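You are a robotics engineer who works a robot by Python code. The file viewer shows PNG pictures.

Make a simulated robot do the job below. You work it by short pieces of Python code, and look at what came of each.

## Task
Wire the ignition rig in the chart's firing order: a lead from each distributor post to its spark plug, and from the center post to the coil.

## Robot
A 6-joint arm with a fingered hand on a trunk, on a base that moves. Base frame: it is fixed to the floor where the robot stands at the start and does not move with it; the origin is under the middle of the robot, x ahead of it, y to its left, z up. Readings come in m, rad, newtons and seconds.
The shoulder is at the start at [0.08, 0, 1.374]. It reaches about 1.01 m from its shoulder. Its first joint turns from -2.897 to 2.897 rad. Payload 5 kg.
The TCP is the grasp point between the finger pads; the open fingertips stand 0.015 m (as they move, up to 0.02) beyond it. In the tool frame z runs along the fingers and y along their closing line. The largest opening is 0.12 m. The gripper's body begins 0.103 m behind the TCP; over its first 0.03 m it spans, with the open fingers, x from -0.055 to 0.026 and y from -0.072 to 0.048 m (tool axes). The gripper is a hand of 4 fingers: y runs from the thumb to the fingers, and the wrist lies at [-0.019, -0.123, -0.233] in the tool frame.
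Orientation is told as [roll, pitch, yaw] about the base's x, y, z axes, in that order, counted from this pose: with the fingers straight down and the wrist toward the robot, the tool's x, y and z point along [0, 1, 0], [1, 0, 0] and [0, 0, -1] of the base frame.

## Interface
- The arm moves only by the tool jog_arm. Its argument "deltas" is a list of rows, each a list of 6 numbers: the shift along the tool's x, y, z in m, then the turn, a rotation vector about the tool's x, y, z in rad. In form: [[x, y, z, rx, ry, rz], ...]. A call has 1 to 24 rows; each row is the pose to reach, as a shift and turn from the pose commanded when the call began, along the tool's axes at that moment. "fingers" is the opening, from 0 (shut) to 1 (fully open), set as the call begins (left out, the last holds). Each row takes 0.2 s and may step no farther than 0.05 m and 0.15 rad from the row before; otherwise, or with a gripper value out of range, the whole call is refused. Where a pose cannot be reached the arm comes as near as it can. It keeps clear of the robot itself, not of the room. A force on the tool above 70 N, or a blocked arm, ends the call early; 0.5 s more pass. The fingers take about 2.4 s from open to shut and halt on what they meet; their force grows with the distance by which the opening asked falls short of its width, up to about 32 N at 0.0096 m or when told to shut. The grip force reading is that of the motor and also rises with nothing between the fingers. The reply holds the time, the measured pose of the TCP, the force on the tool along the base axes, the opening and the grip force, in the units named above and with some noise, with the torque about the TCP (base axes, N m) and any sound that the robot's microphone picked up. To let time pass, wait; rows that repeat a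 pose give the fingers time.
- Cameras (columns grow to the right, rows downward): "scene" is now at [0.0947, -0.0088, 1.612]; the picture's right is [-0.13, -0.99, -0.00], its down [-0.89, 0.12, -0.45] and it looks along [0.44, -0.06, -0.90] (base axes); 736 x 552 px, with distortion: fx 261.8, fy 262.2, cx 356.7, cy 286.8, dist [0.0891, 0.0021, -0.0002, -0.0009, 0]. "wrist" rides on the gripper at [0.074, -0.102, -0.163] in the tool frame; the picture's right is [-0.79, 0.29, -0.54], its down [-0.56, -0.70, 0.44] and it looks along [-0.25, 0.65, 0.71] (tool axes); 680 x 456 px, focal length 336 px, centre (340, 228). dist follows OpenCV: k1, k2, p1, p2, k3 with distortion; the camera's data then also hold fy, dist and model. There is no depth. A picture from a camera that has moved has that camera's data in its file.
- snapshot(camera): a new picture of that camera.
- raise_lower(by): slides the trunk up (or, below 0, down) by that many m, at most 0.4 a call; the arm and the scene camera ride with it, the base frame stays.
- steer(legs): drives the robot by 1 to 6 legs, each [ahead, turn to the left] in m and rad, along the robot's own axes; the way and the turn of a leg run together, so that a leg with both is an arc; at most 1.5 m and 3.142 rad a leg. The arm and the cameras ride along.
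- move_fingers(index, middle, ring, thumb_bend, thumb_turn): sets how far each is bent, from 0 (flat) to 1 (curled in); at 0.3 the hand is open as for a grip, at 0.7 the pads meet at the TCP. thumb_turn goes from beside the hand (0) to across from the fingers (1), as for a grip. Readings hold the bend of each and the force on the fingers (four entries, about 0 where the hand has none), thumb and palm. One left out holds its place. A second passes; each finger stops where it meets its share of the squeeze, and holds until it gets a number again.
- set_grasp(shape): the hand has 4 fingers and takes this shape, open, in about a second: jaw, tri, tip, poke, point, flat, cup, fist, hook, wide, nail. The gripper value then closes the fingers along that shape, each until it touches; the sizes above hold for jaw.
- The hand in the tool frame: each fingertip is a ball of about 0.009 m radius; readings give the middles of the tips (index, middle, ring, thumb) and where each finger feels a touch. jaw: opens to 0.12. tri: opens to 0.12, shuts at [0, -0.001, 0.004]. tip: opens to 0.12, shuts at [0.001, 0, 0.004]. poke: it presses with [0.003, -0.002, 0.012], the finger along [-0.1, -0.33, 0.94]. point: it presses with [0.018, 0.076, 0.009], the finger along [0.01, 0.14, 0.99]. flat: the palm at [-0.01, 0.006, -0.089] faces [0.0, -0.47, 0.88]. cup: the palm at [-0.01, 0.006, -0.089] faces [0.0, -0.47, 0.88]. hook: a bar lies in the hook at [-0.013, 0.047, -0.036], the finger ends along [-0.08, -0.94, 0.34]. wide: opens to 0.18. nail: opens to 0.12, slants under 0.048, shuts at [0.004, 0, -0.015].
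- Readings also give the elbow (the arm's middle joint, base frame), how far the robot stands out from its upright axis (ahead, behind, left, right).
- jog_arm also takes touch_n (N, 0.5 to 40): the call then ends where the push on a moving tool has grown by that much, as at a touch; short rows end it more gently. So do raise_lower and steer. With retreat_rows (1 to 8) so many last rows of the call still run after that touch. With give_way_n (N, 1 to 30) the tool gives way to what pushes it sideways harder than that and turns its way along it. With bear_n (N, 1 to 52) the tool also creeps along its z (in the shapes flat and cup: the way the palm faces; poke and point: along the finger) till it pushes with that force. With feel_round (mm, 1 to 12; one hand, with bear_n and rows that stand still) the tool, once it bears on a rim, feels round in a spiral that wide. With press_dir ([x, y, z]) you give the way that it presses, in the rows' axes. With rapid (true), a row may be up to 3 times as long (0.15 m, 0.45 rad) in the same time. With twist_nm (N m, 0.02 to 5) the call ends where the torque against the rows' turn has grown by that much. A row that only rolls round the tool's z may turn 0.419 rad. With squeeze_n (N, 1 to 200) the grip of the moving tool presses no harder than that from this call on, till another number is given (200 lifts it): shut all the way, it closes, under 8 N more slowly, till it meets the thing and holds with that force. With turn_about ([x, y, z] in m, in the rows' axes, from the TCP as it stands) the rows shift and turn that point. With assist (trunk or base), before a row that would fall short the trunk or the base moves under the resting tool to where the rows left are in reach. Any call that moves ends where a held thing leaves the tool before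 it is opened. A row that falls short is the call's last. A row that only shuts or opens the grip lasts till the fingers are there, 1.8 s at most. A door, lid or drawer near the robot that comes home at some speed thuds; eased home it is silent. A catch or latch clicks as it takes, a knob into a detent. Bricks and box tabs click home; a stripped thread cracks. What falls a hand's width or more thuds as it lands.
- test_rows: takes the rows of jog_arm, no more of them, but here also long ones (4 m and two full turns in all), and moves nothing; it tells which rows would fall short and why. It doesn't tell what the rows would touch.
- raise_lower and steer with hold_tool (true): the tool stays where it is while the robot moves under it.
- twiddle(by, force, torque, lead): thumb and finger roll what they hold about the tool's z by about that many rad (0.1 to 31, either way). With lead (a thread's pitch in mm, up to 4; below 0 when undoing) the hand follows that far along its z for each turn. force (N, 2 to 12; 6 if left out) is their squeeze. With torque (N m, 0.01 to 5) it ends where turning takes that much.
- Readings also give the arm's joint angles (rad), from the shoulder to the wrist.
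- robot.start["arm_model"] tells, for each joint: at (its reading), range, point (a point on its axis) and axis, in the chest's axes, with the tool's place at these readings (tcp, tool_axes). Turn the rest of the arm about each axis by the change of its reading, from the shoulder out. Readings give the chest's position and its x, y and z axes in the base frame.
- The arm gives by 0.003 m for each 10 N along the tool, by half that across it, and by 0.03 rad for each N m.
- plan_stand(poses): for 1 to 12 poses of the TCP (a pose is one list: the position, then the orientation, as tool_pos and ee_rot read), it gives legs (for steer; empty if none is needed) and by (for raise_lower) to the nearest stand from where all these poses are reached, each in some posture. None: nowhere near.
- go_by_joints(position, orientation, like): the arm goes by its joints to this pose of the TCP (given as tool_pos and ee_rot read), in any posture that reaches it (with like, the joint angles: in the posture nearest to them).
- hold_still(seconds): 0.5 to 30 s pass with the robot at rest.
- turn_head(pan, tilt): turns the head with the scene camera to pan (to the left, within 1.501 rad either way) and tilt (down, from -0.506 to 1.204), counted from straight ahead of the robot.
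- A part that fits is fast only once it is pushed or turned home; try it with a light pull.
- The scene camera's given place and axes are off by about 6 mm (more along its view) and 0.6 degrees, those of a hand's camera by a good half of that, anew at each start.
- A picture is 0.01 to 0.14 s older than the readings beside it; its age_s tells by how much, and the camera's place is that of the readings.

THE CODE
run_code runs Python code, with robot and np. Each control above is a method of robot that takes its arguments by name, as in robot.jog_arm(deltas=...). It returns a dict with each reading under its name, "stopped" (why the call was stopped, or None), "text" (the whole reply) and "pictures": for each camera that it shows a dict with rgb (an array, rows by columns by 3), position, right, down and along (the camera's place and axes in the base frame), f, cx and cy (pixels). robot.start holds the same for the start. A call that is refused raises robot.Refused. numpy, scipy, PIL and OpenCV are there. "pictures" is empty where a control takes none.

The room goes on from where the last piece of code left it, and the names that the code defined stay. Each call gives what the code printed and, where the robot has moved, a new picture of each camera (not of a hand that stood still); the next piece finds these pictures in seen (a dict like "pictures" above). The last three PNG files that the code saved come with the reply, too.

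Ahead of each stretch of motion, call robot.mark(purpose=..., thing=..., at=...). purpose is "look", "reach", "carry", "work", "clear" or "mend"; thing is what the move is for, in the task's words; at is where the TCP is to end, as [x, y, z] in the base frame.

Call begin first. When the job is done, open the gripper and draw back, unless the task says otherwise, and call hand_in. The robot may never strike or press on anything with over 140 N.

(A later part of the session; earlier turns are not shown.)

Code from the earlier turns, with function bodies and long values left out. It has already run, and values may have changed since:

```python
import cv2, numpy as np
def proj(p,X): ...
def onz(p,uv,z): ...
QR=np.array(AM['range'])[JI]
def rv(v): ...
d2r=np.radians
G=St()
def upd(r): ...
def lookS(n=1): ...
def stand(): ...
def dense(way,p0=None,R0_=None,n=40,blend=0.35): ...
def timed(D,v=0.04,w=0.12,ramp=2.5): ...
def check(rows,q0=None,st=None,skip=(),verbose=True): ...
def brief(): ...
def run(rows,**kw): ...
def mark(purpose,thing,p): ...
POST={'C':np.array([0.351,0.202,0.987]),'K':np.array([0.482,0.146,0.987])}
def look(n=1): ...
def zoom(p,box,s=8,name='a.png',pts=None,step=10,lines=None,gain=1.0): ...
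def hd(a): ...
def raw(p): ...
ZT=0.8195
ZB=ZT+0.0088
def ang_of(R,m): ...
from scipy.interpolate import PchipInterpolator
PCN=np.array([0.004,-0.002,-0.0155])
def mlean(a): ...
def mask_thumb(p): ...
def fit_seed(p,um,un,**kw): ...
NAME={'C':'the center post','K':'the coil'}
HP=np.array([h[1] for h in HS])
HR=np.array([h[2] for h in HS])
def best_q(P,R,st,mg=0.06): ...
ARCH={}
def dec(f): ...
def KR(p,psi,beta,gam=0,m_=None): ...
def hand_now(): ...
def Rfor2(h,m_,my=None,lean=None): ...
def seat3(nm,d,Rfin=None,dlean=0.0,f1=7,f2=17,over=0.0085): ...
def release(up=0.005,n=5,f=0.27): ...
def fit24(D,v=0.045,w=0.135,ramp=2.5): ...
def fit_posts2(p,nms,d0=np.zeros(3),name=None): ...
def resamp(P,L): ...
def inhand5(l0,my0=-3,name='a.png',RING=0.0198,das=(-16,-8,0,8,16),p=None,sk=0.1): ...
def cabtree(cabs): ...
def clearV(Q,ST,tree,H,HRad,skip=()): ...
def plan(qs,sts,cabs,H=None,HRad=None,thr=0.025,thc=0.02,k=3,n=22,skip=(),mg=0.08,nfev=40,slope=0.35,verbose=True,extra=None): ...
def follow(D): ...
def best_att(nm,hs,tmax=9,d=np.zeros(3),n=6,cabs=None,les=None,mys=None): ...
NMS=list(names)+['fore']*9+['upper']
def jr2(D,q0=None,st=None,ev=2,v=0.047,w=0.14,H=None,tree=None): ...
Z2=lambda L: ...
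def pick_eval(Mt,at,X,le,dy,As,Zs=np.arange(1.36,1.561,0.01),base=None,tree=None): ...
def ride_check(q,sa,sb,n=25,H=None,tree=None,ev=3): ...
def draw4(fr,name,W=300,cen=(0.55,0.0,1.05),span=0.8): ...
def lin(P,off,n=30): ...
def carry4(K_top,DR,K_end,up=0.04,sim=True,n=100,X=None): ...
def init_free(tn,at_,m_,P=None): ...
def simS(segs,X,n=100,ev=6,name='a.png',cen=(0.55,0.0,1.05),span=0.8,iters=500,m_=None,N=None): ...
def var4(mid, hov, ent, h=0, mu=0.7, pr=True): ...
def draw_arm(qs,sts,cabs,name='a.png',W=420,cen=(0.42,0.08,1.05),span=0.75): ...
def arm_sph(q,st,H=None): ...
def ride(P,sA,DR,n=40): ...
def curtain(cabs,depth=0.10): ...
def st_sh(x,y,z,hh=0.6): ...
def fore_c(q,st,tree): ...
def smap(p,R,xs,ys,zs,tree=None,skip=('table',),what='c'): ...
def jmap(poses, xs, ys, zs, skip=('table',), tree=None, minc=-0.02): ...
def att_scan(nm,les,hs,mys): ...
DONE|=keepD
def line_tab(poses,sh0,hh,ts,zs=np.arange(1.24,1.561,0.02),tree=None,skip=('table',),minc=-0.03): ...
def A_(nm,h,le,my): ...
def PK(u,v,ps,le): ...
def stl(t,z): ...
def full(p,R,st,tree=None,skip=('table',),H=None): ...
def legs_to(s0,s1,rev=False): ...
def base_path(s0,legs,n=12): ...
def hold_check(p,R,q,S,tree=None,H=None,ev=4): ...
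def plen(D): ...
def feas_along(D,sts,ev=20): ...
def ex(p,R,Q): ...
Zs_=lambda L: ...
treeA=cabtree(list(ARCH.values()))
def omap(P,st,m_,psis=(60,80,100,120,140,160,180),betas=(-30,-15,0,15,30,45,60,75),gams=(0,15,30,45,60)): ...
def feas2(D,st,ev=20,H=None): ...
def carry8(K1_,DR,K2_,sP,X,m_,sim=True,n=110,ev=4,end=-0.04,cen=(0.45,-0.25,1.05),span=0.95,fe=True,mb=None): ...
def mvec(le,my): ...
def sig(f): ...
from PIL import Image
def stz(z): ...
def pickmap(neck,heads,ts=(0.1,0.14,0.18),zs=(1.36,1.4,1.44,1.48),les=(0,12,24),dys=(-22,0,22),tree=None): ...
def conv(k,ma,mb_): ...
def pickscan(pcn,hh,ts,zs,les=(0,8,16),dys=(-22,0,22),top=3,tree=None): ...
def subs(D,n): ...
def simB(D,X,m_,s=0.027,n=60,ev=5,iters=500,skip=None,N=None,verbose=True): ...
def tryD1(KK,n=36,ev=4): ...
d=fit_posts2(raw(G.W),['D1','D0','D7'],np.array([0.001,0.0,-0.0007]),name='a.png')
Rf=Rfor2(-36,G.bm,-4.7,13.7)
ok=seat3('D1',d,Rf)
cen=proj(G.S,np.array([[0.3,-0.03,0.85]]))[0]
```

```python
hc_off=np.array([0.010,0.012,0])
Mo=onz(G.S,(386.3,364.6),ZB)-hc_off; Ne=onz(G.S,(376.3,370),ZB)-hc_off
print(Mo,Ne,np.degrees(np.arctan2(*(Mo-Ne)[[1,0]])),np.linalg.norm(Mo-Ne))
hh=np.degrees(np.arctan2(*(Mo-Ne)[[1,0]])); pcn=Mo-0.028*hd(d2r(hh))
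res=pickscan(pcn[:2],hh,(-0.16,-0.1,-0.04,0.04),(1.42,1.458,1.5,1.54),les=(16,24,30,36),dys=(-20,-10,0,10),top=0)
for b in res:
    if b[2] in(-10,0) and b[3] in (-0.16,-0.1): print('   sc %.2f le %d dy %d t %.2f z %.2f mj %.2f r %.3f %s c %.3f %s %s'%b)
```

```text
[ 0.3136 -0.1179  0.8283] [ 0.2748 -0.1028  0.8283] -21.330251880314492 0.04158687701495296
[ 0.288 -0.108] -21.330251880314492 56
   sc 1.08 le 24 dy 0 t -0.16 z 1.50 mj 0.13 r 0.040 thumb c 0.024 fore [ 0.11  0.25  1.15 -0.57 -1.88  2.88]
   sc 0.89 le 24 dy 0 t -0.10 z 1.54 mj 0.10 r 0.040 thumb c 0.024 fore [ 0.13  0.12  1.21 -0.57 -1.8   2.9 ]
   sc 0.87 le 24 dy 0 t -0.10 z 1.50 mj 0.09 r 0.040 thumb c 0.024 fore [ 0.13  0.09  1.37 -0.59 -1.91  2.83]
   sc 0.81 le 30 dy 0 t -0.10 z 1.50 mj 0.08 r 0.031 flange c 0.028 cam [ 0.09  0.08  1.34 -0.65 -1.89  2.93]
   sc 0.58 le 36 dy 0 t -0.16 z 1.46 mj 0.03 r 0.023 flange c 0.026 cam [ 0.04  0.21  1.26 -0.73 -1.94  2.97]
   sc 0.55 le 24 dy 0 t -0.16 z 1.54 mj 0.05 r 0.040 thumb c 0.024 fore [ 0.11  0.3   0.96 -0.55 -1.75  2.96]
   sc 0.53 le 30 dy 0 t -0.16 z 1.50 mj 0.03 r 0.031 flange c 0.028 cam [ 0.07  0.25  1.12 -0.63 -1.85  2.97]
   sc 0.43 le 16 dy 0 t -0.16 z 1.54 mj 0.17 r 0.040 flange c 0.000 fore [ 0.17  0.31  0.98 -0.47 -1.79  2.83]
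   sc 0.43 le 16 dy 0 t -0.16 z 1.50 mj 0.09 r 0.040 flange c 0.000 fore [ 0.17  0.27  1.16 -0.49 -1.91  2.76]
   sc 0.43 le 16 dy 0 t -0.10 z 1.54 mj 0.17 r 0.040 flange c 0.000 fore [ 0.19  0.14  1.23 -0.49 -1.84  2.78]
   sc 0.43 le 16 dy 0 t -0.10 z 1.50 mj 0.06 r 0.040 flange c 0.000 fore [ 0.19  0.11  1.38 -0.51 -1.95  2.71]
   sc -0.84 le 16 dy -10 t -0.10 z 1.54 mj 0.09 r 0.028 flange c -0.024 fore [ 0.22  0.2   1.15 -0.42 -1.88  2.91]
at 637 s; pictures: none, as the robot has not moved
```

```python
def pk2(pcn,psis,les,ts,zs,neg=True,gams=(0,)):
    res=[]
    for le in les:
        for ps in psis:
          for gm in gams:
            p,R=KR([pcn[0],pcn[1],0.83],ps,0,-1.2+gm,mlean(d2r(le)))
            for t in ts:
                for z in zs:
                    st=stl(t,z); q=best_q(p,R,st,0.0)
                    if q is None or (q[5]<0)!=neg: continue
                    _,_,dr,dc=clearV(q[None],np.array([st]),treeA,HP,HR,('table',))
                    mj=min(np.minimum(q-QR[:,0],QR[:,1]-q).min(),q[2]-0.35)
                    sc=min(mj/0.1,dr.min()/0.015,(dc.min()+0.005)/0.02,1.5)
                    res.append((sc,le,ps,gm,t,z,mj,dr.min(),NMS[dr.argmin()],dc.min(),NMS[dc.argmin()],str(q.round(2))))
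    res.sort(key=lambda x:-x[0]); return res
res=pk2(pcn,(-35,-40,-45,-50),(0,8,16,24,32,40,48,56),(-0.28,-0.22,-0.16,-0.1),(1.458,1.5,1.53,1.56))
for ps in (-35,-40,-45,-50):
    for b in [b for b in res if b[2]==ps][:5]: print('   sc %.2f le %d psi %d gam %d t %.2f z %.2f mj %.2f r %.3f %s c %.3f %s %s'%b)
```

```text
sc 0.78 le 32 psi -35 gam 0 t -0.16 z 1.56 mj 0.09 r 0.018 flange c 0.011 fore [ 0.1   0.53  0.44 -0.51 -1.62 -2.92]
   sc 0.38 le 32 psi -35 gam 0 t -0.22 z 1.50 mj 0.04 r 0.018 flange c 0.011 fore [ 0.09  0.64  0.44 -0.51 -1.72 -2.96]
   sc 0.03 le 40 psi -35 gam 0 t -0.16 z 1.53 mj 0.15 r 0.000 flange c 0.020 cam [ 0.06  0.47  0.59 -0.6  -1.74 -2.86]
   sc 0.03 le 40 psi -35 gam 0 t -0.10 z 1.56 mj 0.13 r 0.000 flange c 0.020 cam [ 0.07  0.3   0.76 -0.61 -1.74 -2.87]
   sc 0.03 le 40 psi -35 gam 0 t -0.22 z 1.46 mj 0.05 r 0.000 flange c 0.020 cam [ 0.05  0.56  0.68 -0.62 -1.89 -2.96]
   sc 0.14 le 32 psi -40 gam 0 t -0.16 z 1.53 mj 0.06 r 0.009 flange c -0.002 fore [ 0.12  0.47  0.65 -0.48 -1.79 -2.94]
   sc 0.14 le 32 psi -40 gam 0 t -0.10 z 1.56 mj 0.05 r 0.009 flange c -0.002 fore [ 0.14  0.31  0.83 -0.49 -1.78 -2.95]
   sc -0.18 le 40 psi -40 gam 0 t -0.16 z 1.53 mj 0.05 r -0.003 flange c 0.013 flange [ 0.08  0.57  0.4  -0.55 -1.7  -2.76]
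   sc -0.18 le 40 psi -40 gam 0 t -0.10 z 1.56 mj 0.20 r -0.003 flange c 0.013 flange [ 0.09  0.36  0.67 -0.56 -1.75 -2.8 ]
   sc -0.18 le 40 psi -40 gam 0 t -0.22 z 1.46 mj 0.14 r -0.003 flange c 0.013 flange [ 0.07  0.64  0.53 -0.57 -1.87 -2.86]
   sc -0.12 le 40 psi -45 gam 0 t -0.10 z 1.56 mj 0.21 r -0.002 flange c -0.000 flange [ 0.11  0.43  0.56 -0.52 -1.73 -2.73]
   sc -0.12 le 40 psi -45 gam 0 t -0.16 z 1.50 mj 0.14 r -0.002 flange c -0.000 flange [ 0.1   0.51  0.62 -0.52 -1.87 -2.79]
   sc -0.12 le 40 psi -45 gam 0 t -0.10 z 1.53 mj 0.13 r -0.002 flange c -0.000 flange [ 0.11  0.33  0.82 -0.54 -1.88 -2.81]
   sc -0.12 le 40 psi -45 gam 0 t -0.10 z 1.50 mj 0.02 r -0.002 flange c -0.000 flange [ 0.11  0.28  1.   -0.56 -1.99 -2.88]
   sc -0.48 le 32 psi -45 gam 0 t -0.22 z 1.46 mj 0.09 r -0.001 flange c -0.015 flange [ 0.13  0.64  0.58 -0.44 -1.91 -2.91]
   sc -0.75 le 40 psi -50 gam 0 t -0.16 z 1.50 mj 0.12 r -0.011 flange c -0.013 flange [ 0.12  0.59  0.47 -0.47 -1.84 -2.71]
   sc -0.75 le 40 psi -50 gam 0 t -0.10 z 1.56 mj 0.04 r -0.011 flange c -0.013 flange [ 0.14  0.51  0.39 -0.47 -1.69 -2.64]
   sc -0.75 le 40 psi -50 gam 0 t -0.10 z 1.53 mj 0.13 r -0.011 flange c -0.013 flange [ 0.14  0.38  0.74 -0.49 -1.88 -2.75]
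   sc -0.75 le 40 psi -50 gam 0 t -0.10 z 1.50 mj 0.01 r -0.011 flange c -0.013 flange [ 0.14  0.32  0.93 -0.51 -2.   -2.82]
   sc -1.12 le 48 psi -50 gam 0 t -0.10 z 1.53 mj 0.12 r -0.017 flange c 0.000 flange [ 0.09  0.49  0.47 -0.54 -1.8  -2.57]
at 637 s; pictures: none, as the robot has not moved
```

```python
s1=stand()
X7=resamp(np.array([POST['D1']+[0,0,0.023],[0.316,0.20,0.985],[0.322,0.165,0.962],[0.318,0.13,0.935],[0.30,0.08,0.895],[0.293,0.04,0.875],[0.29,-0.02,0.852],[Ne[0],Ne[1],0.829]]),0.40) if False else None
K7=np.array([POST['D1']+[0,0,0.023],[0.316,0.20,0.985],[0.322,0.165,0.962],[0.318,0.13,0.935],[0.30,0.08,0.895],[0.293,0.04,0.875],[0.29,-0.02,0.852],[Ne[0],Ne[1],0.829]])
sk=np.r_[0,np.cumsum(np.linalg.norm(np.diff(K7,axis=0),axis=1))]; print(sk[-1])
X7=PchipInterpolator(sk,K7)(np.linspace(0,sk[-1],25))
cen=proj(G.S,np.array([[0.3,0.05,0.9]]))[0]; zoom(G.S,(cen[0]-60,cen[1]-60,cen[0]+60,cen[1]+55),s=6,name='b.png',step=20,lines=[proj(G.S,X7+hc_off)])
tree7=cabtree(list(ARCH.values())+[X7[:-3]])
for zt in (1.52,1.54,1.558):
  for le in (26,29,32,35):
    for ps in (-34,-37,-40):
        p,R=PK(pcn[0],pcn[1],ps,le); q=best_q(p,R,stz(zt),-0.25); q2=best_q(p+[0,0,0.012],R,stz(zt),-0.25)
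        if q is None or q2 is None: continue
        w_=lambda x:(x+2*np.pi)%(2*np.pi)-2*np.pi
        if w_(q[5])<-3.0: continue
        _,_,dr,dc=clearV(q[None],np.array([stz(zt)]),tree7,HP,HR,('table',))
        print(zt,le,ps,'q3 %.2f q6 %.2f q7 %.2f/%.2f'%(q[2],q[4],w_(q[5]),w_(q2[5])),'r %.0f %s c %.0f %s'%(dr.min()*1e3,NMS[dr.argmin()],dc.min()*1e3,NMS[dc.argmin()]))
print(HP[-10:].round(3),HR[-10:])
```

```text
0.3968028594011536
1.52 32 -40 q3 0.71 q6 -1.82 q7 -2.96/-2.99 r 9 flange c -2 fore
1.52 35 -37 q3 0.71 q6 -1.81 q7 -2.95/-2.99 r 10 flange c 4 thumb
1.52 35 -40 q3 0.65 q6 -1.80 q7 -2.91/-2.94 r 10 flange c 4 flange
1.54 29 -40 q3 0.59 q6 -1.74 q7 -2.96/-3.00 r 9 flange c -10 fore
1.54 32 -37 q3 0.59 q6 -1.73 q7 -2.95/-2.99 r 15 flange c 5 thumb
1.54 32 -40 q3 0.51 q6 -1.71 q7 -2.90/-2.94 r 9 flange c -2 fore
1.54 35 -34 q3 0.60 q6 -1.71 q7 -2.94/-2.98 r 11 flange c 2 thumb
1.54 35 -37 q3 0.52 q6 -1.70 q7 -2.89/-2.93 r 10 flange c 4 thumb
1.54 35 -40 q3 0.40 q6 -1.67 q7 -2.83/-2.88 r 10 flange c 4 flange
1.558 26 -40 q3 0.43 q6 -1.63 q7 -2.96/-3.00 r 11 flange c -19 fore
1.558 29 -37 q3 0.44 q6 -1.63 q7 -2.95/-2.99 r 15 flange c -3 fore
1.558 32 -34 q3 0.46 q6 -1.62 q7 -2.94/-2.98 r 18 flange c 3 thumb
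[[-0.02  -0.057 -0.145]
 [-0.02  -0.075 -0.169]
 [-0.02  -0.093 -0.193]
 [-0.02  -0.108 -0.213]
 [-0.02  -0.123 -0.233]
 [ 0.077 -0.108 -0.17 ]
 [ 0.063 -0.101 -0.17 ]
 [ 0.048 -0.094 -0.17 ]
 [ 0.034 -0.087 -0.17 ]
 [ 0.02  -0.08  -0.17 ]] [0.035  0.04   0.045  0.0525 0.06   0.017  0.0148 0.0125 0.0103 0.008 ]
at 637 s; pictures: b.png
```

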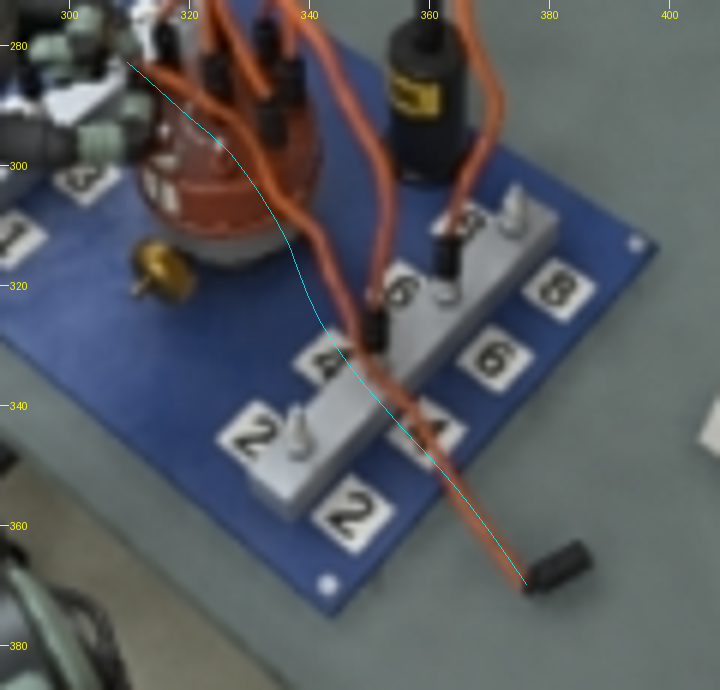

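```python
for zt in (1.48,1.50,1.52):
    print('P8',zt,[(lambda q:None if q is None else q.round(2)[[2,4,5]])(best_q(*A_('P8',h_,le_,-14),stz(zt),0.0)) for h_,le_ in ((35,28),(45,28),(45,34),(52,32))])
    for le in (26,30,34):
        for ps in (-21,-14):
            p,R=PK(pcn[0],pcn[1],ps,le); q=best_q(p,R,stz(zt),-0.1); q2=best_q(p+[0,0,0.035],R,stz(zt),-0.15)
            if q is None or q2 is None: continue
            _,_,dr,dc=clearV(q[None],np.array([stz(zt)]),tree7,HP,HR,('table',))
            print('   ',le,ps,'q3 %.2f q6 %.2f/%.2f q7 %.2f/%.2f'%(q[2],q[4],q2[4],q[5],q2[5]),'r %.0f %s c %.0f %s'%(dr.min()*1e3,NMS[dr.argmin()],dc.min()*1e3,NMS[dc.argmin()]))
```

```text
P8 1.48 [array([ 1.16, -0.92, -2.68]), array([ 1.  , -1.13, -2.77]), array([ 1.05, -1.14, -2.61]), array([ 0.89, -1.26, -2.75])]
    26 -21 q3 1.22 q6 -1.92/-2.01 q7 2.86/2.79 r 38 flange c 0 thumb
    26 -14 q3 1.29 q6 -1.87/-1.95 q7 2.76/2.69 r 39 thumb c -1 thumb
    30 -21 q3 1.20 q6 -1.90/-1.99 q7 2.92/2.84 r 32 flange c -1 thumb
    30 -14 q3 1.27 q6 -1.85/-1.93 q7 2.82/2.74 r 38 thumb c -1 thumb
    34 -21 q3 1.17 q6 -1.88/-1.97 q7 2.98/2.90 r 26 flange c -3 thumb
    34 -14 q3 1.26 q6 -1.83/-1.91 q7 2.88/2.80 r 38 thumb c -2 thumb
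P8 1.5 [array([ 1.07, -0.91, -2.76]), array([ 0.9 , -1.12, -2.86]), array([ 0.95, -1.12, -2.69]), array([ 0.78, -1.24, -2.84])]
    26 -21 q3 1.13 q6 -1.86/-1.95 q7 2.90/2.83 r 38 flange c 0 thumb
    26 -14 q3 1.21 q6 -1.82/-1.91 q7 2.80/2.73 r 39 thumb c -1 thumb
    30 -21 q3 1.11 q6 -1.84/-1.94 q7 2.96/2.89 r 32 flange c -1 thumb
    30 -14 q3 1.19 q6 -1.80/-1.88 q7 2.86/2.79 r 38 thumb c -1 thumb
    34 -21 q3 1.09 q6 -1.83/-1.92 q7 3.03/2.95 r 26 flange c -3 thumb
    34 -14 q3 1.17 q6 -1.78/-1.86 q7 2.93/2.85 r 38 thumb c -2 thumb
P8 1.52 [array([ 0.97, -0.91, -2.86]), array([ 0.78, -1.11, -2.95]), array([ 0.84, -1.1 , -2.78]), array([ 0.63, -1.23, -2.94])]
    26 -21 q3 1.04 q6 -1.80/-1.90 q7 2.94/2.87 r 38 flange c 0 thumb
    26 -14 q3 1.12 q6 -1.76/-1.86 q7 2.84/2.77 r 39 thumb c -1 thumb
    30 -21 q3 1.02 q6 -1.78/-1.88 q7 3.01/2.93 r 32 flange c -1 thumb
    30 -14 q3 1.11 q6 -1.74/-1.84 q7 2.91/2.83 r 38 thumb c -1 thumb
    34 -21 q3 0.99 q6 -1.77/-1.87 q7 3.07/2.99 r 26 flange c -3 thumb
    34 -14 q3 1.08 q6 -1.73/-1.82 q7 2.98/2.89 r 38 thumb c -2 thumb
at 637 s; pictures: none, as the robot has not moved
```

```python
H0=hand_now(); cabs7=list(ARCH.values())+[X7]
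ZP=1.485; sZ=stz(ZP)
pW=G.p+0.05*hd(d2r(150))+[0,0,0.014]
D1_=dense([(G.p+0.02*hd(d2r(146))+[0,0,0.004],G.R),(pW,G.R)])
cc=jr2(D1_,H=H0,tree=tree7,ev=1,v=0.025); qW=cc['q']
ph,Rh=PK(pcn[0],pcn[1],-9,28); ph=ph+[0,0,0.04]
qH=best_q(ph,Rh,sZ,0.0); print(qH)
qm=best_q(*KR([0.19,0.08,1.02],70,25,10,mlean(d2r(28))),sZ,0.0); print(qm)
out=plan([[qW,qm,qH]],[sZ],cabs7,H=H0,thr=0.035,thc=0.03,k=4,mg=0.08,skip=(),verbose=2)
print(plen(out[0][0]))
```

```text
rows 5 clear (-0.002, 'idx', 'D1', 0) joint margin 0.66 max step 0.03 end q [-0.43  0.65  0.79 -1.46 -1.34  0.32]
0 [0.304 0.246 0.997] [-0.35  0.61  0.82 -1.47 -1.27  0.32] r 4 thumb c 9 thumb
1 [0.293 0.253 1.   ] [-0.37  0.62  0.8  -1.47 -1.29  0.32] r 12 thumb c 19 thumb
2 [0.278 0.261 1.005] [-0.4   0.64  0.79 -1.47 -1.32  0.32] r 27 idx c 32 idx
3 [0.267 0.267 1.009] [-0.42  0.65  0.79 -1.46 -1.34  0.32] r 38 idx c 34 idx
4 [0.264 0.269 1.011] [-0.43  0.65  0.79 -1.46 -1.34  0.32] r 41 idx c 34 idx
min: rigid 4 cable 9
[ 0.0762  0.1336  1.4534 -0.7185 -1.8996  2.6436]
[-0.3097  0.1438  1.9201 -0.8426 -1.8474  1.2125]
0 [0.278 0.26  1.038] [-0.43  0.65  0.79 -1.46 -1.34  0.32] rigid 0.047 idx cab 0.031 idx
2 [0.258 0.227 1.017] [-0.44  0.57  0.95 -1.36 -1.46  0.49] rigid 0.035 idx cab 0.039 idx
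4 [0.244 0.188 0.998] [-0.43  0.47  1.14 -1.27 -1.55  0.65] rigid 0.038 idx cab 0.041 idx
6 [0.235 0.147 0.984] [-0.4   0.37  1.34 -1.17 -1.64  0.81] rigid 0.046 idx cab 0.057 idx
8 [0.229 0.104 0.973] [-0.36  0.28  1.51 -1.09 -1.72  0.98] rigid 0.065 idx cab 0.076 idx
10 [0.227 0.063 0.963] [-0.31  0.2   1.64 -1.01 -1.79  1.18] rigid 0.061 idx cab 0.048 idx
12 [0.229 0.026 0.95 ] [-0.25  0.14  1.72 -0.95 -1.85  1.41] rigid 0.050 thumb cab 0.042 idx
14 [ 0.235 -0.008  0.934] [-0.18  0.09  1.74 -0.89 -1.89  1.66] rigid 0.047 thumb cab 0.070 idx
16 [ 0.246 -0.039  0.913] [-0.12  0.07  1.7  -0.85 -1.91  1.94] rigid 0.047 thumb cab 0.078 thumb
18 [ 0.261 -0.069  0.889] [-0.05  0.08  1.62 -0.8  -1.91  2.24] rigid 0.060 thumb cab 0.055 thumb
20 [ 0.28  -0.097  0.865] [ 0.03  0.11  1.51 -0.75 -1.91  2.52] rigid 0.051 thumb cab 0.030 cam
21 [ 0.291 -0.11   0.855] [ 0.08  0.13  1.45 -0.72 -1.9   2.64] rigid 0.041 idx cab 0.024 thumb
(np.float64(0.440497319981946), np.float64(172.327311367622))
at 637 s; pictures: none, as the robot has not moved
```

```python
mark('clear','lead on the distributor post of plug 8',pW+[0,0,0.03])
r=run(timed(D1_,v=0.025,w=0.1))
r=upd(robot.raise_lower(by=ZP-stand()[3])); brief()
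D=follow(out[0][0]); rows=fit24(D,v=0.04,w=0.135); print(len(rows))
cc=check(rows,skip=('table',))
if cc and cc['mj']>0.04:
    mark('reach','free end of the seventh lead',ph-[0,0,0.04])
    r=run(rows,fingers=0.27)
    look(2); Image.fromarray(G.W['rgb']).resize((1020,684)).save('w.png')
    print(proj(raw(G.W),np.array([Mo,Ne])), G.q)
```

```text
t 638.9 p [0.2767 0.2609 1.0097] F [ 1.3 -0.8 -0.6] w 0.0253 grip 0.1 stop None {}
t 639.8 p [0.2775 0.2619 1.0358] F [0.2 0.7 0.5] w 0.0253 grip 0.1 stop None {}
24
rows 24 clear (0.039, 'idx', 'D1', 1) joint margin 0.09 max step 0.13 end q [ 0.08  0.13  1.46 -0.72 -1.9   2.64]
t 645.0 p [ 0.2909 -0.1104  0.8547] F [-0.2 -0.3  0.2] w 0.033 grip 0.0 stop None {}
[[297.9052 300.9917]
 [353.3154 332.9106]] [ 0.08   0.133  1.464 -0.723 -1.906  2.634]
at 645 s; pictures: scene, wrist, w.png
```

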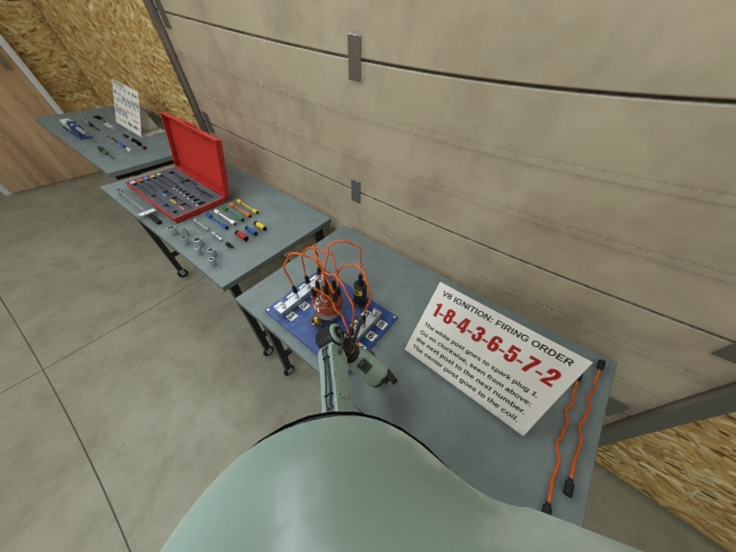

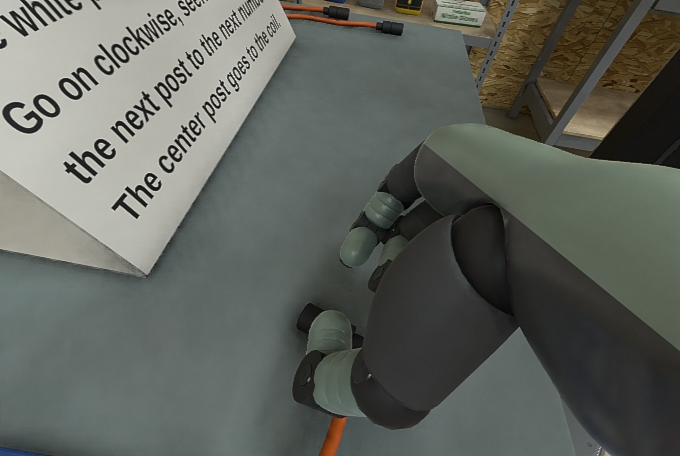

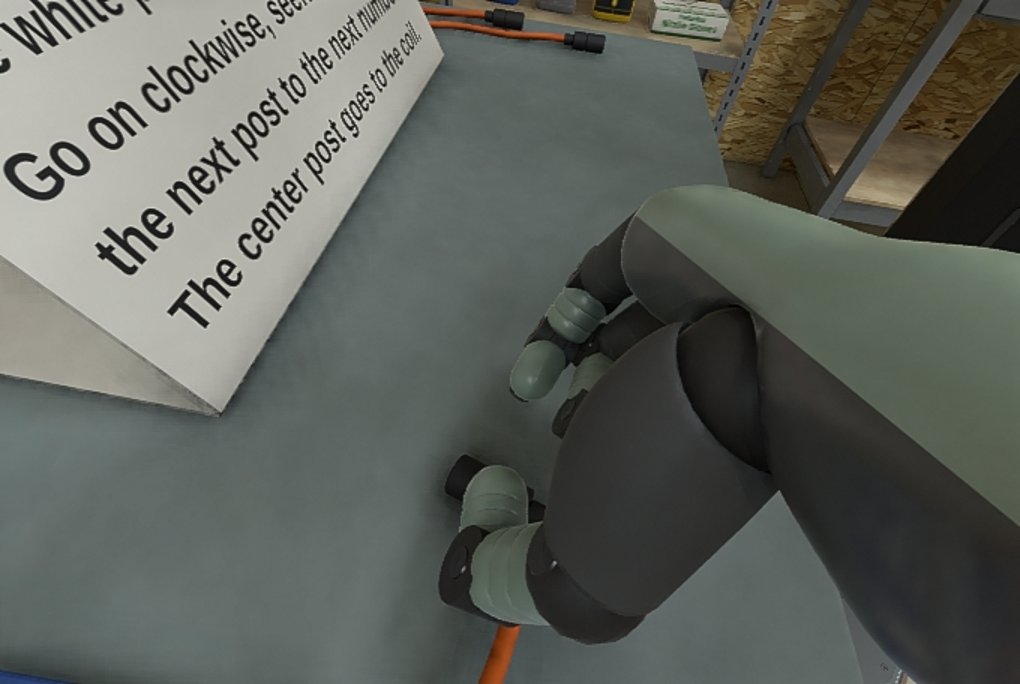

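```python
M,a=fit_seed(raw(G.W),(302.5,314),(362,345),masks=[mask_thumb(G.W)],name='a.png')
zoom(raw(G.W),(280,285,390,385),s=8,name='b.png',gain=2.0,lines=[proj(raw(G.W),np.array([M,M-0.0426*hd(a)]))])
for uv,z in [((338,420),0.842),((328,453),0.848)]: print(onz(raw(G.W),uv,z))
print(M-0.0426*hd(a))
```

```text
boot [ 0.3084 -0.1089 -0.33    0.8283] deg -18.9 sd [0.0001 0.0002 0.0237 0.0002] (16, 0.2)
[ 0.2788 -0.0508  0.842 ]
[ 0.2819 -0.0358  0.848 ]
[ 0.2681 -0.0951  0.8283]
at 645 s; pictures: a.png, b.png
```

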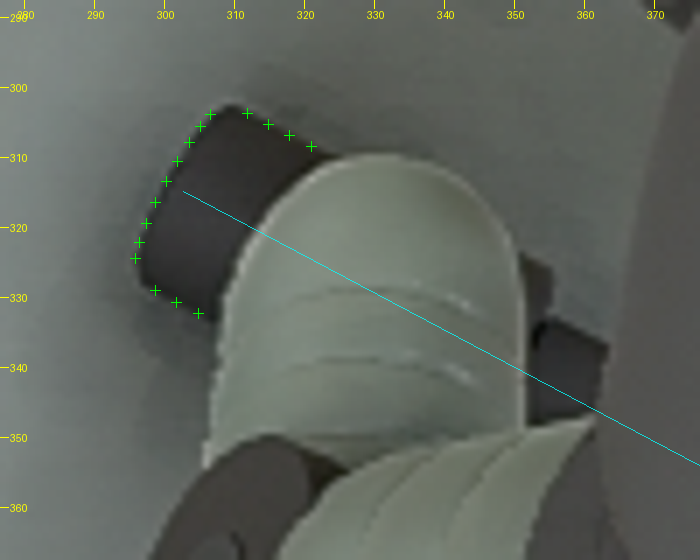

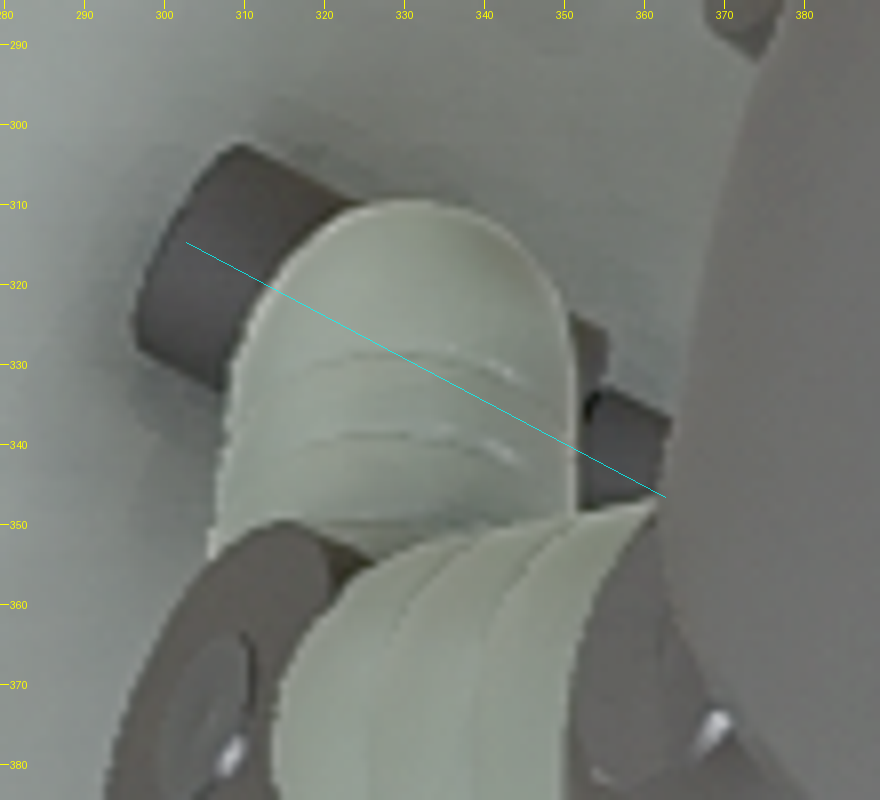

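```python
H0=hand_now(); s2=stand()
Ne=M-0.0415*hd(a)
for nmz,Kc in (('steep',np.array([Ne,[0.2788,-0.0508,0.842],[0.2819,-0.0358,0.848],[0.293,0.03,0.873]])),('low',np.array([Ne,onz(raw(G.W),(338,420),0.834),onz(raw(G.W),(328,453),0.838),[0.293,0.03,0.87]]))):
  Lc=np.concatenate([np.linspace(x,y,15) for x,y in zip(Kc[:-1],Kc[1:])])
  pc=M-0.0275*hd(a)
  for le in (22,26,30):
    o=[]
    for ps in (-17,-21,-25,-29):
        p,R=PK(pc[0],pc[1],ps,le); q=best_q(p,R,s2,-0.15)
        dd=(np.linalg.norm((p+H0@R.T)[:,None]-Lc[None],axis=2).min(1)-HR-0.0035)
        o.append('%d: %.1f(%d) q6 %.2f q7 %.2f'%(ps,dd.min()*1e3,dd.argmin(),q[4],q[5]))
    print(nmz,le,' | '.join(o))
print(H0[10:20].round(3),HR[10:20])
```

```text
steep 22 -17: -3.7(13) q6 -1.92 q7 2.76 | -21: -0.8(13) q6 -1.94 q7 2.82 | -25: 2.0(14) q6 -1.96 q7 2.88 | -29: 4.5(14) q6 -1.98 q7 2.94
steep 26 -17: -4.7(13) q6 -1.90 q7 2.82 | -21: -1.9(14) q6 -1.92 q7 2.88 | -25: 0.2(14) q6 -1.94 q7 2.94 | -29: 2.7(14) q6 -1.96 q7 3.00
steep 30 -17: -5.7(13) q6 -1.88 q7 2.88 | -21: -3.6(14) q6 -1.90 q7 2.94 | -25: -1.6(14) q6 -1.93 q7 2.99 | -29: 0.9(14) q6 -1.95 q7 3.05
low 22 -17: -0.4(12) q6 -1.92 q7 2.76 | -21: 1.8(11) q6 -1.94 q7 2.82 | -25: 3.9(11) q6 -1.96 q7 2.88 | -29: 5.8(10) q6 -1.98 q7 2.94
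low 26 -17: -1.1(12) q6 -1.90 q7 2.82 | -21: 1.2(12) q6 -1.92 q7 2.88 | -25: 3.5(11) q6 -1.94 q7 2.94 | -29: 5.5(11) q6 -1.96 q7 3.00
low 30 -17: -1.8(12) q6 -1.88 q7 2.88 | -21: 0.5(12) q6 -1.90 q7 2.94 | -25: 2.8(12) q6 -1.93 q7 2.99 | -29: 5.2(11) q6 -1.95 q7 3.05
[[ 0.003 -0.026 -0.017]
 [ 0.003 -0.032 -0.021]
 [ 0.003 -0.039 -0.026]
 [ 0.003 -0.045 -0.03 ]
 [ 0.004 -0.048 -0.042]
 [ 0.004 -0.05  -0.054]
 [ 0.004 -0.053 -0.065]
 [ 0.004 -0.047 -0.08 ]
 [ 0.004 -0.041 -0.095]
 [ 0.004 -0.035 -0.11 ]] [0.0105 0.011  0.0115 0.012  0.0133 0.0147 0.016  0.0173 0.0187 0.02  ]
at 645 s; pictures: none, as the robot has not moved
```

```python
pc=M-0.028*hd(a)
def pkz(dz):
    f=min(1,max(0,(dz-0.004)/0.036)); p,R=PK(pc[0],pc[1],-24+15*f,25+3*f); return p+[0,0,dz],R
pg,Rg=pkz(0)
rows=[]
for dz,w_ in ((0.036,0.35),(0.030,0.75),(0.024,1),(0.019,1),(0.0145,1),(0.0105,1),(0.0072,1),(0.005,1)):
    p,R=pkz(dz); p0,_=pkz(0.04); rows.append((p+(G.p-p0)*(1-w_),R))
rows+=[(pg+[0,0,0.005-0.0013*k],Rg) for k in range(1,7)]
cc=check(rows,skip=('table',))
mark('reach','free end of the seventh lead',pg)
r=run(rows,touch_n=2.5)
tw=G.p+G.tips[[0,3]]@G.R.T; print('tips over table',(tw[:,2]-ZT).round(4),r['finger forces'],r['ft_torque'])
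look(2); G.ih[2]=0.028; inhand5(25,5)
```

```text
rows 14 clear (0.03, 'flange', 'P2', 13) joint margin 0.05 max step 0.05 end q [ 0.11  0.27  1.17 -0.57 -1.93  2.91]
t 648.4 p [ 0.2846 -0.1033  0.8136] F [-0.  -0.6  2.3] w 0.0324 grip 0.0 stop stopped in row 14: the force on the tool changed by as much as was asked; the commanded pose now lies on the row's line, as far along as the tool got {'touch': [[-0.002, 0.0187, -0.0061], None, None, None]}
tips over table [0.0085 0.0114] [2.1, 0.0, 0.1, 0.1, 0.1, 0.0] [-0.02, -0.01, 0.0]
in hand: lean 7.7 m_y -3.4 s 0.0262 off -0.0015 y -0.0028 r 0.0089 ring 0.0198 n 25 16 M [ 0.0296 -0.0058 -0.0141] [(-24.8, [8.0, -3.0]), (-16.9, [21.0, 4.0]), (-16.8, [21.0, 4.0]), (-16.8, [21.0, 4.0]), (-16.8, [21.0, 4.0]), (-16.8, [21.0, 4.0])]
at 648 s; pictures: scene, wrist, a.png
```

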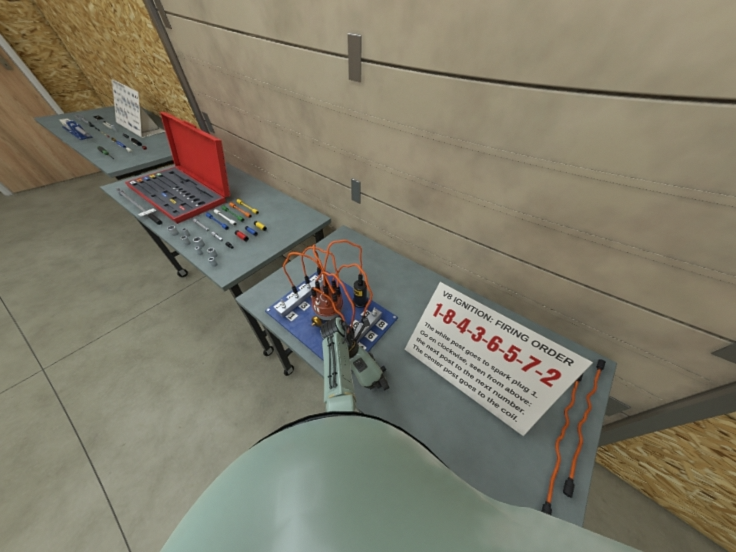

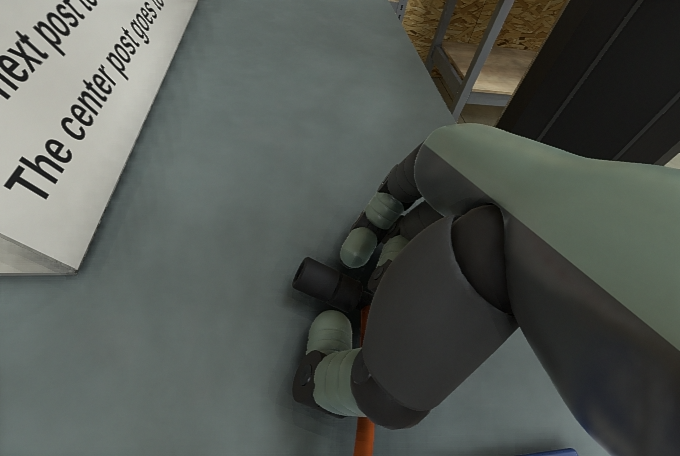

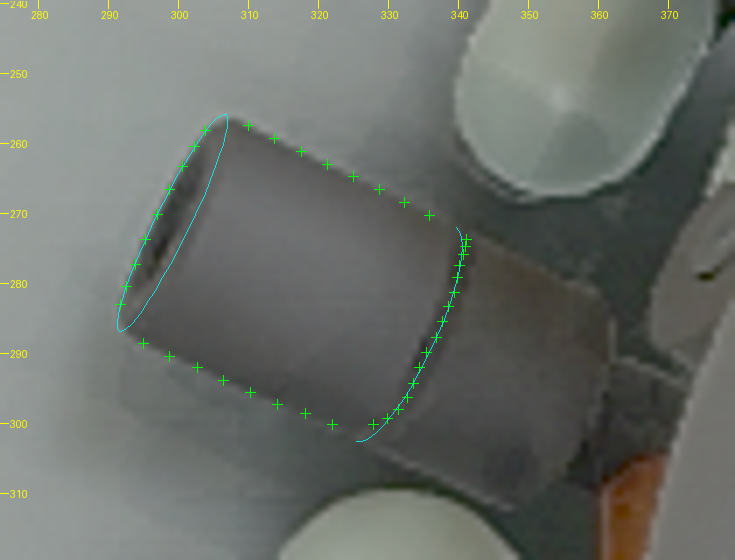

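```python
pN=G.p+[0,0,0.0015]+G.R@np.array([0,-0.002,0])
r=run([(pN,G.R.copy())]*2,fingers=0.195); print(G.tips)
r=upd(robot.move_fingers(middle=1.0,ring=1.0)); brief(); print(G.tips,r['bend'],r['finger forces'])
look(2); G.ih[2]=0.028; inhand5(22,0)
mw=G.R@G.bm; print('elev %.1f'%np.degrees(np.arcsin(mw[2])), ((G.p+G.tips[[0,3]]@G.R.T)[:,2]-ZT).round(4))
```

```text
t 649.3 p [ 0.2846 -0.1011  0.8154] F [ 0.3 -0.6 -0.6] w 0.0232 grip 0.0 stop None {}
[[ 0.005   0.0188 -0.0162]
 [-0.0113 -0.0049 -0.0569]
 [-0.0331 -0.0072 -0.0672]
 [ 0.0027 -0.0186 -0.0181]]
t 650.3 p [ 0.2847 -0.1012  0.8149] F [ 0.8 -0.1  0. ] w 0.0294 grip 0.1 stop None {}
[[ 0.0042  0.0221 -0.0145]
 [-0.0125 -0.0094 -0.0684]
 [-0.0324 -0.0121 -0.0734]
 [ 0.003  -0.0223 -0.0161]] [0.71, 1.0, 1.0, 0.48, 1.0] [0.1, 0.0, 0.0, 0.1, 0.0, 0.0]
in hand: lean 11.6 m_y -4.5 s 0.0264 off -0.0008 y -0.0001 r 0.0089 ring 0.0198 n 32 13 M [ 0.0296 -0.0033 -0.0108] [(-23.8, [12.0, -5.0]), (-22.5, [11.0, -4.0]), (-22.3, [11.0, -4.0]), (-22.3, [11.0, -4.0]), (-22.2, [11.0, -4.0]), (-22.2, [11.0, -4.0])]
elev 13.7 [0.0097 0.0117]
at 650 s; pictures: scene, wrist, a.png
```

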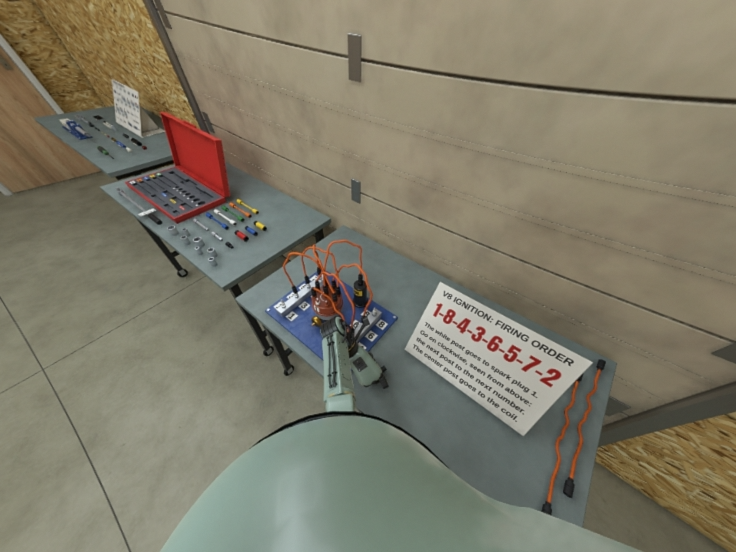

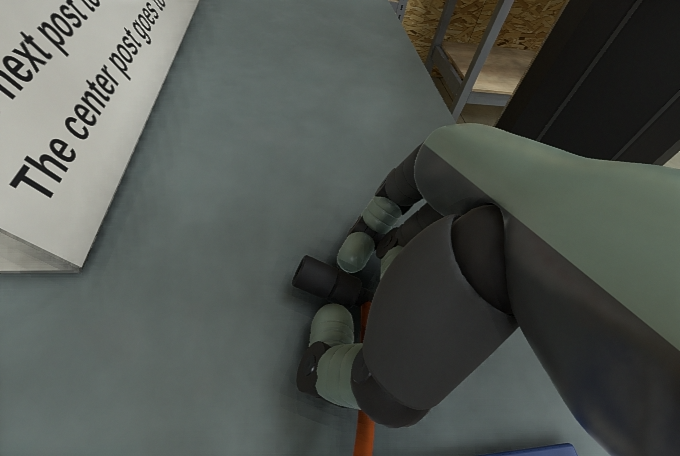

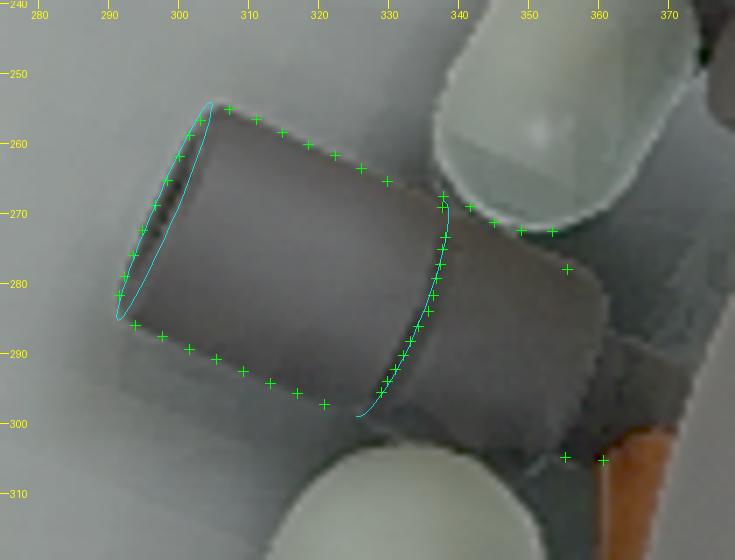

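```python
pin=G.p+G.R@PCN; ax=hd(d2r(-24))
for sg in (1,-1):
    Rn=rv(ax*d2r(4)*sg)@G.R
    if (Rn@np.array([0,-1,0]))[2]>(G.R@np.array([0,-1,0]))[2]: break
pn=pin+[0,0,0.0014]-Rn@PCN
print(sg,best_q(pn,Rn,stand(),0.0),((pn+G.tips[[0,3]]@Rn.T)[:,2]-ZT).round(4))
r=run([(pn,Rn)]*2)
look(2); G.ih[2]=0.028; inhand5(20,-3)
mw=G.R@G.bm; print('elev %.1f'%np.degrees(np.arcsin(mw[2])), ((G.p+G.tips[[0,3]]@G.R.T)[:,2]-ZT).round(4),G.tips)
```

```text
1 [ 0.1173  0.2293  1.2671 -0.5486 -1.915   2.9096] [0.0094 0.0145]
t 650.9 p [ 0.2834 -0.1016  0.8182] F [ 1.  -0.8  0.4] w 0.0293 grip 0.1 stop None {}
in hand: lean 20.6 m_y -8.4 s 0.0298 off 0.0039 y 0.0002 r 0.0088 ring 0.0197 n 28 16 M [ 0.0299 -0.0052 -0.0013] [(-26.9, [21.0, -8.0]), (-26.8, [21.0, -8.0]), (-26.8, [21.0, -8.0]), (-13.8, [24.0, -3.0]), (-11.9, [23.0, -6.0]), (-11.0, [23.0, -6.0])]
elev 5.3 [0.0107 0.0159] [[ 0.0042  0.0221 -0.0145]
 [-0.0125 -0.0094 -0.0684]
 [-0.0324 -0.0121 -0.0734]
 [ 0.003  -0.0223 -0.0161]]
at 651 s; pictures: scene, wrist, a.png
```

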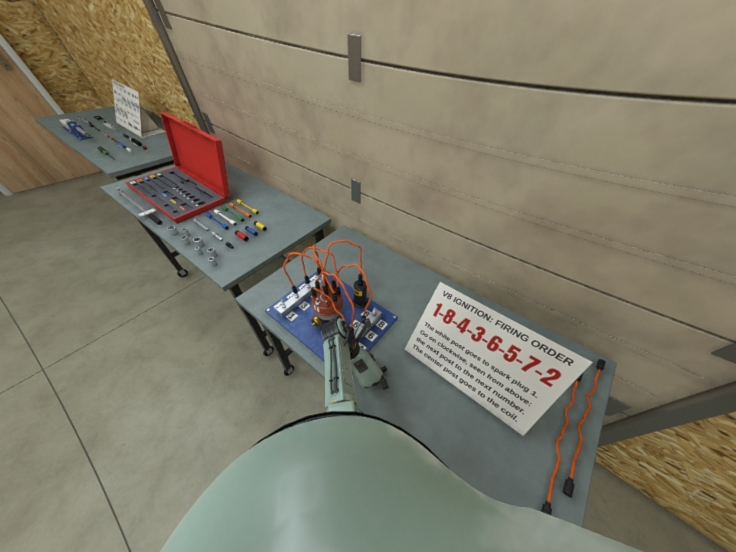

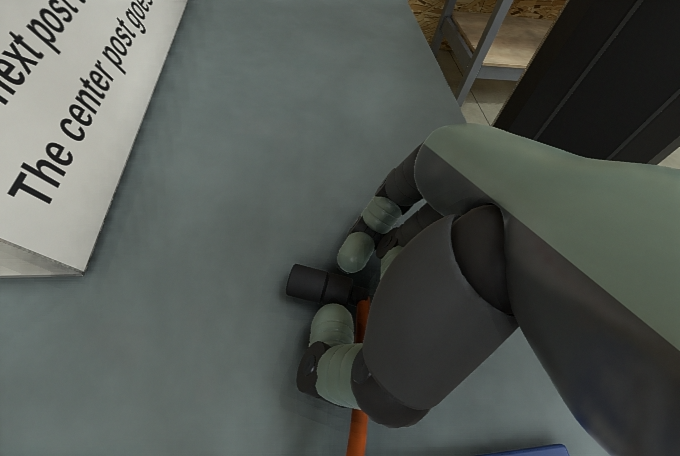

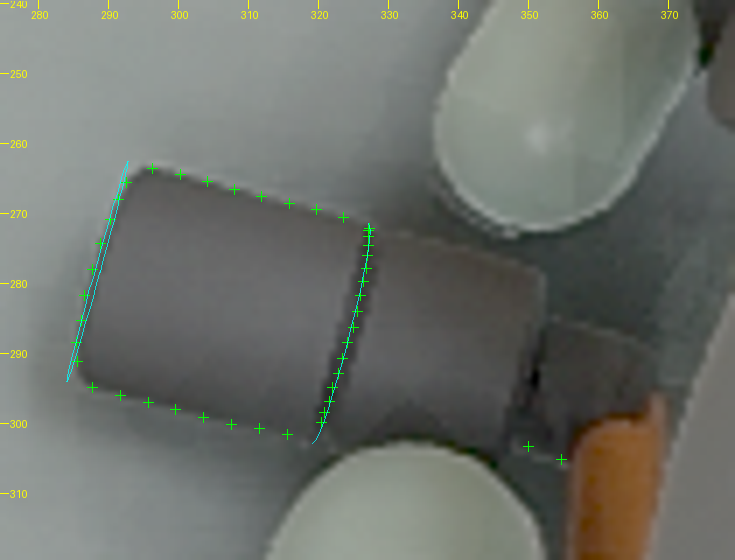

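```python
pn=G.p+0.0018*hd(d2r(-20))-[0,0,0.0010]
r=run([(pn,G.R.copy())]*5,fingers=0.0,squeeze_n=7); print(r['finger forces'])
look(2); G.ih[2]=0.028; inhand5(20,-7); print(G.ih, ((G.p+G.tips[[0,3]]@G.R.T)[:,2]-ZT).round(4))
```

```text
t 652.4 p [ 0.2864 -0.1009  0.8173] F [ 0.6 -0.2  0.2] w 0.0107 grip 6.6 stop None {'touch': [[0.0037, 0.0062, -0.0136], None, None, [0.0033, -0.0108, -0.0142]]}
[5.5, 0.0, 0.0, 0.1, 5.3, 0.0]
in hand: lean 19.6 m_y -9.2 s 0.0281 off 0.0025 y -0.0000 r 0.0089 ring 0.0198 n 30 7 M [ 0.0291 -0.0078 -0.0047] [(-25.0, [20.0, -9.0]), (-24.9, [20.0, -9.0]), (-24.9, [20.0, -9.0]), (-24.9, [20.0, -9.0]), (-24.9, [20.0, -9.0]), (-24.9, [20.0, -9.0])]
[0.3425 0.     0.0281 0.0025 0.     0.0089] [0.0119 0.0153]
at 652 s; pictures: scene, wrist, a.png
```

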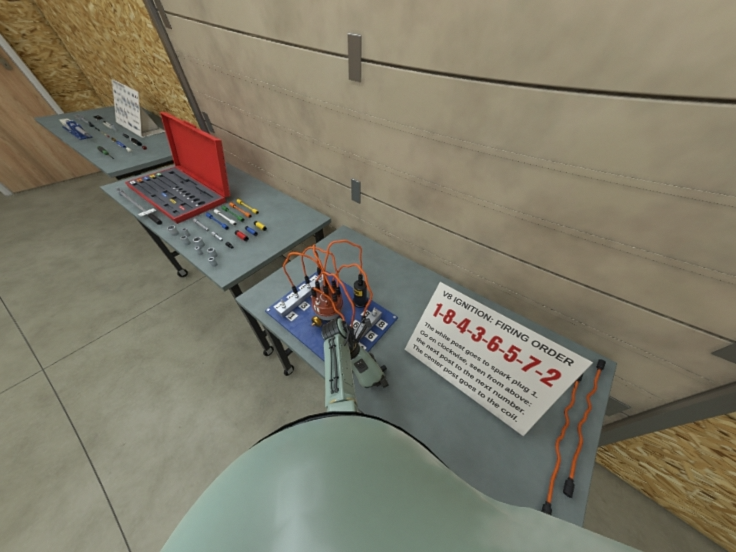

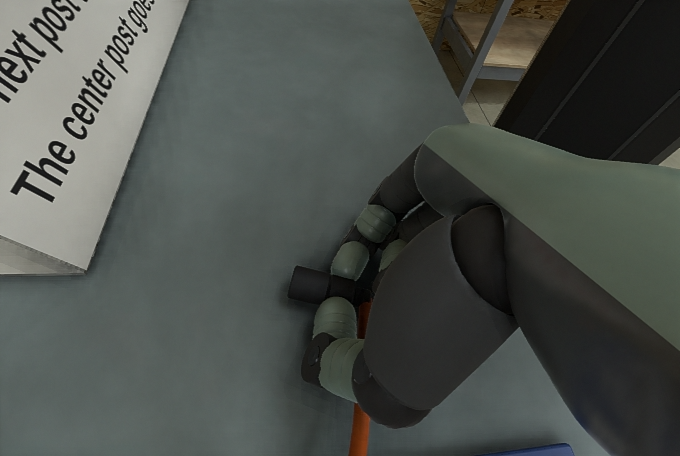

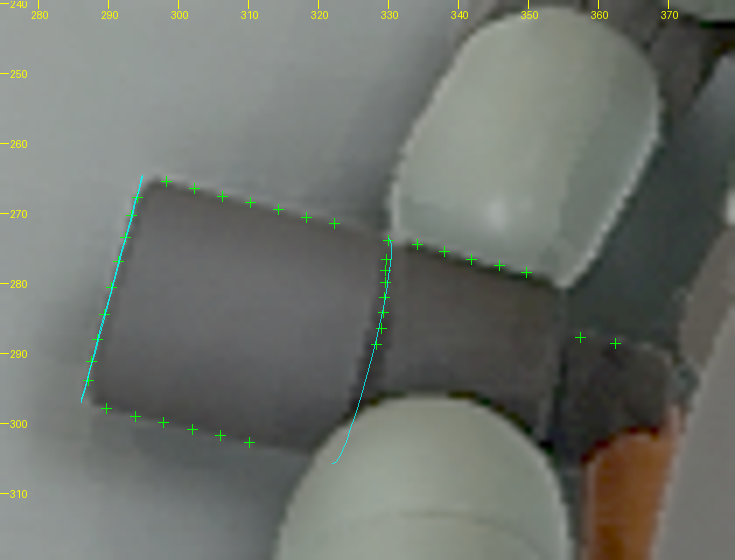

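```python
r=run([(G.p-[0,0,0.0018],G.R.copy())]*3,fingers=0.0,squeeze_n=30); print(r['finger forces'],G.tips)
look(3); G.ih[2]=0.028; inhand5(20,-7); print(G.ih,G.q)
print(dec(clearV)[:1500])
```

```text
t 653.2 p [ 0.286  -0.1017  0.816 ] F [-0.   1.7  3.9] w 0.0087 grip 29.4 stop None {'touch': [[0.0052, 0.0054, -0.0116], None, None, [0.0053, -0.0107, -0.0121]]}
[26.7, 0.1, 0.0, 0.0, 27.0, 0.0] [[ 0.0061  0.0119 -0.015 ]
 [-0.0116 -0.0027 -0.0685]
 [-0.0332 -0.005  -0.0765]
 [ 0.0028 -0.0171 -0.0175]]
in hand: lean 22.6 m_y -7.1 s 0.0280 off 0.0015 y -0.0000 r 0.0089 ring 0.0198 n 31 9 M [ 0.0292 -0.0071 -0.0041] [(-24.4, [23.0, -7.0]), (-24.4, [23.0, -7.0]), (-24.3, [23.0, -7.0]), (-24.3, [23.0, -7.0]), (-22.5, [23.0, -7.0]), (-21.9, [23.0, -7.0])]
[0.3944 0.     0.028  0.0015 0.     0.0089] [ 0.12   0.232  1.262 -0.552 -1.909  2.908]
(Q,ST,tree,H,HRad,skip) p=fkTV(Q,ST)#0; R=#1; pts=#2; n=len(Q); Hw=(p[[:,None]]+np.einsum('nij,kj->nki',R,H)); Fw=np.concatenate([((pts[[:,2:3]]*(1-FT))+(pts[[:,4:5]]*FT)),((pts[[:,1:2]]*0.25)+(pts[[:,2:3]]*0.75))],1); fr=np.r_[[FR,0.06]]; A=np.concatenate([Hw,Fw],1); rad=np.r_[[HRad,fr]]; o=obst(A.reshape(-1,3)); L558:; k=next(o.items())#0; v=#1; if TRUE (k not in skip) goto 586; goto 558; L586:; yield v; goto 558; L594:; dr=(np.min([],0).reshape(n,-1)-rad); dc=((tree.query(A.reshape(-1,3))[0].reshape(n,-1)-rad)-0.0035); return [p,R,dr,dc]; v=?; k=?
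at 653 s; pictures: scene, wrist, a.png
```

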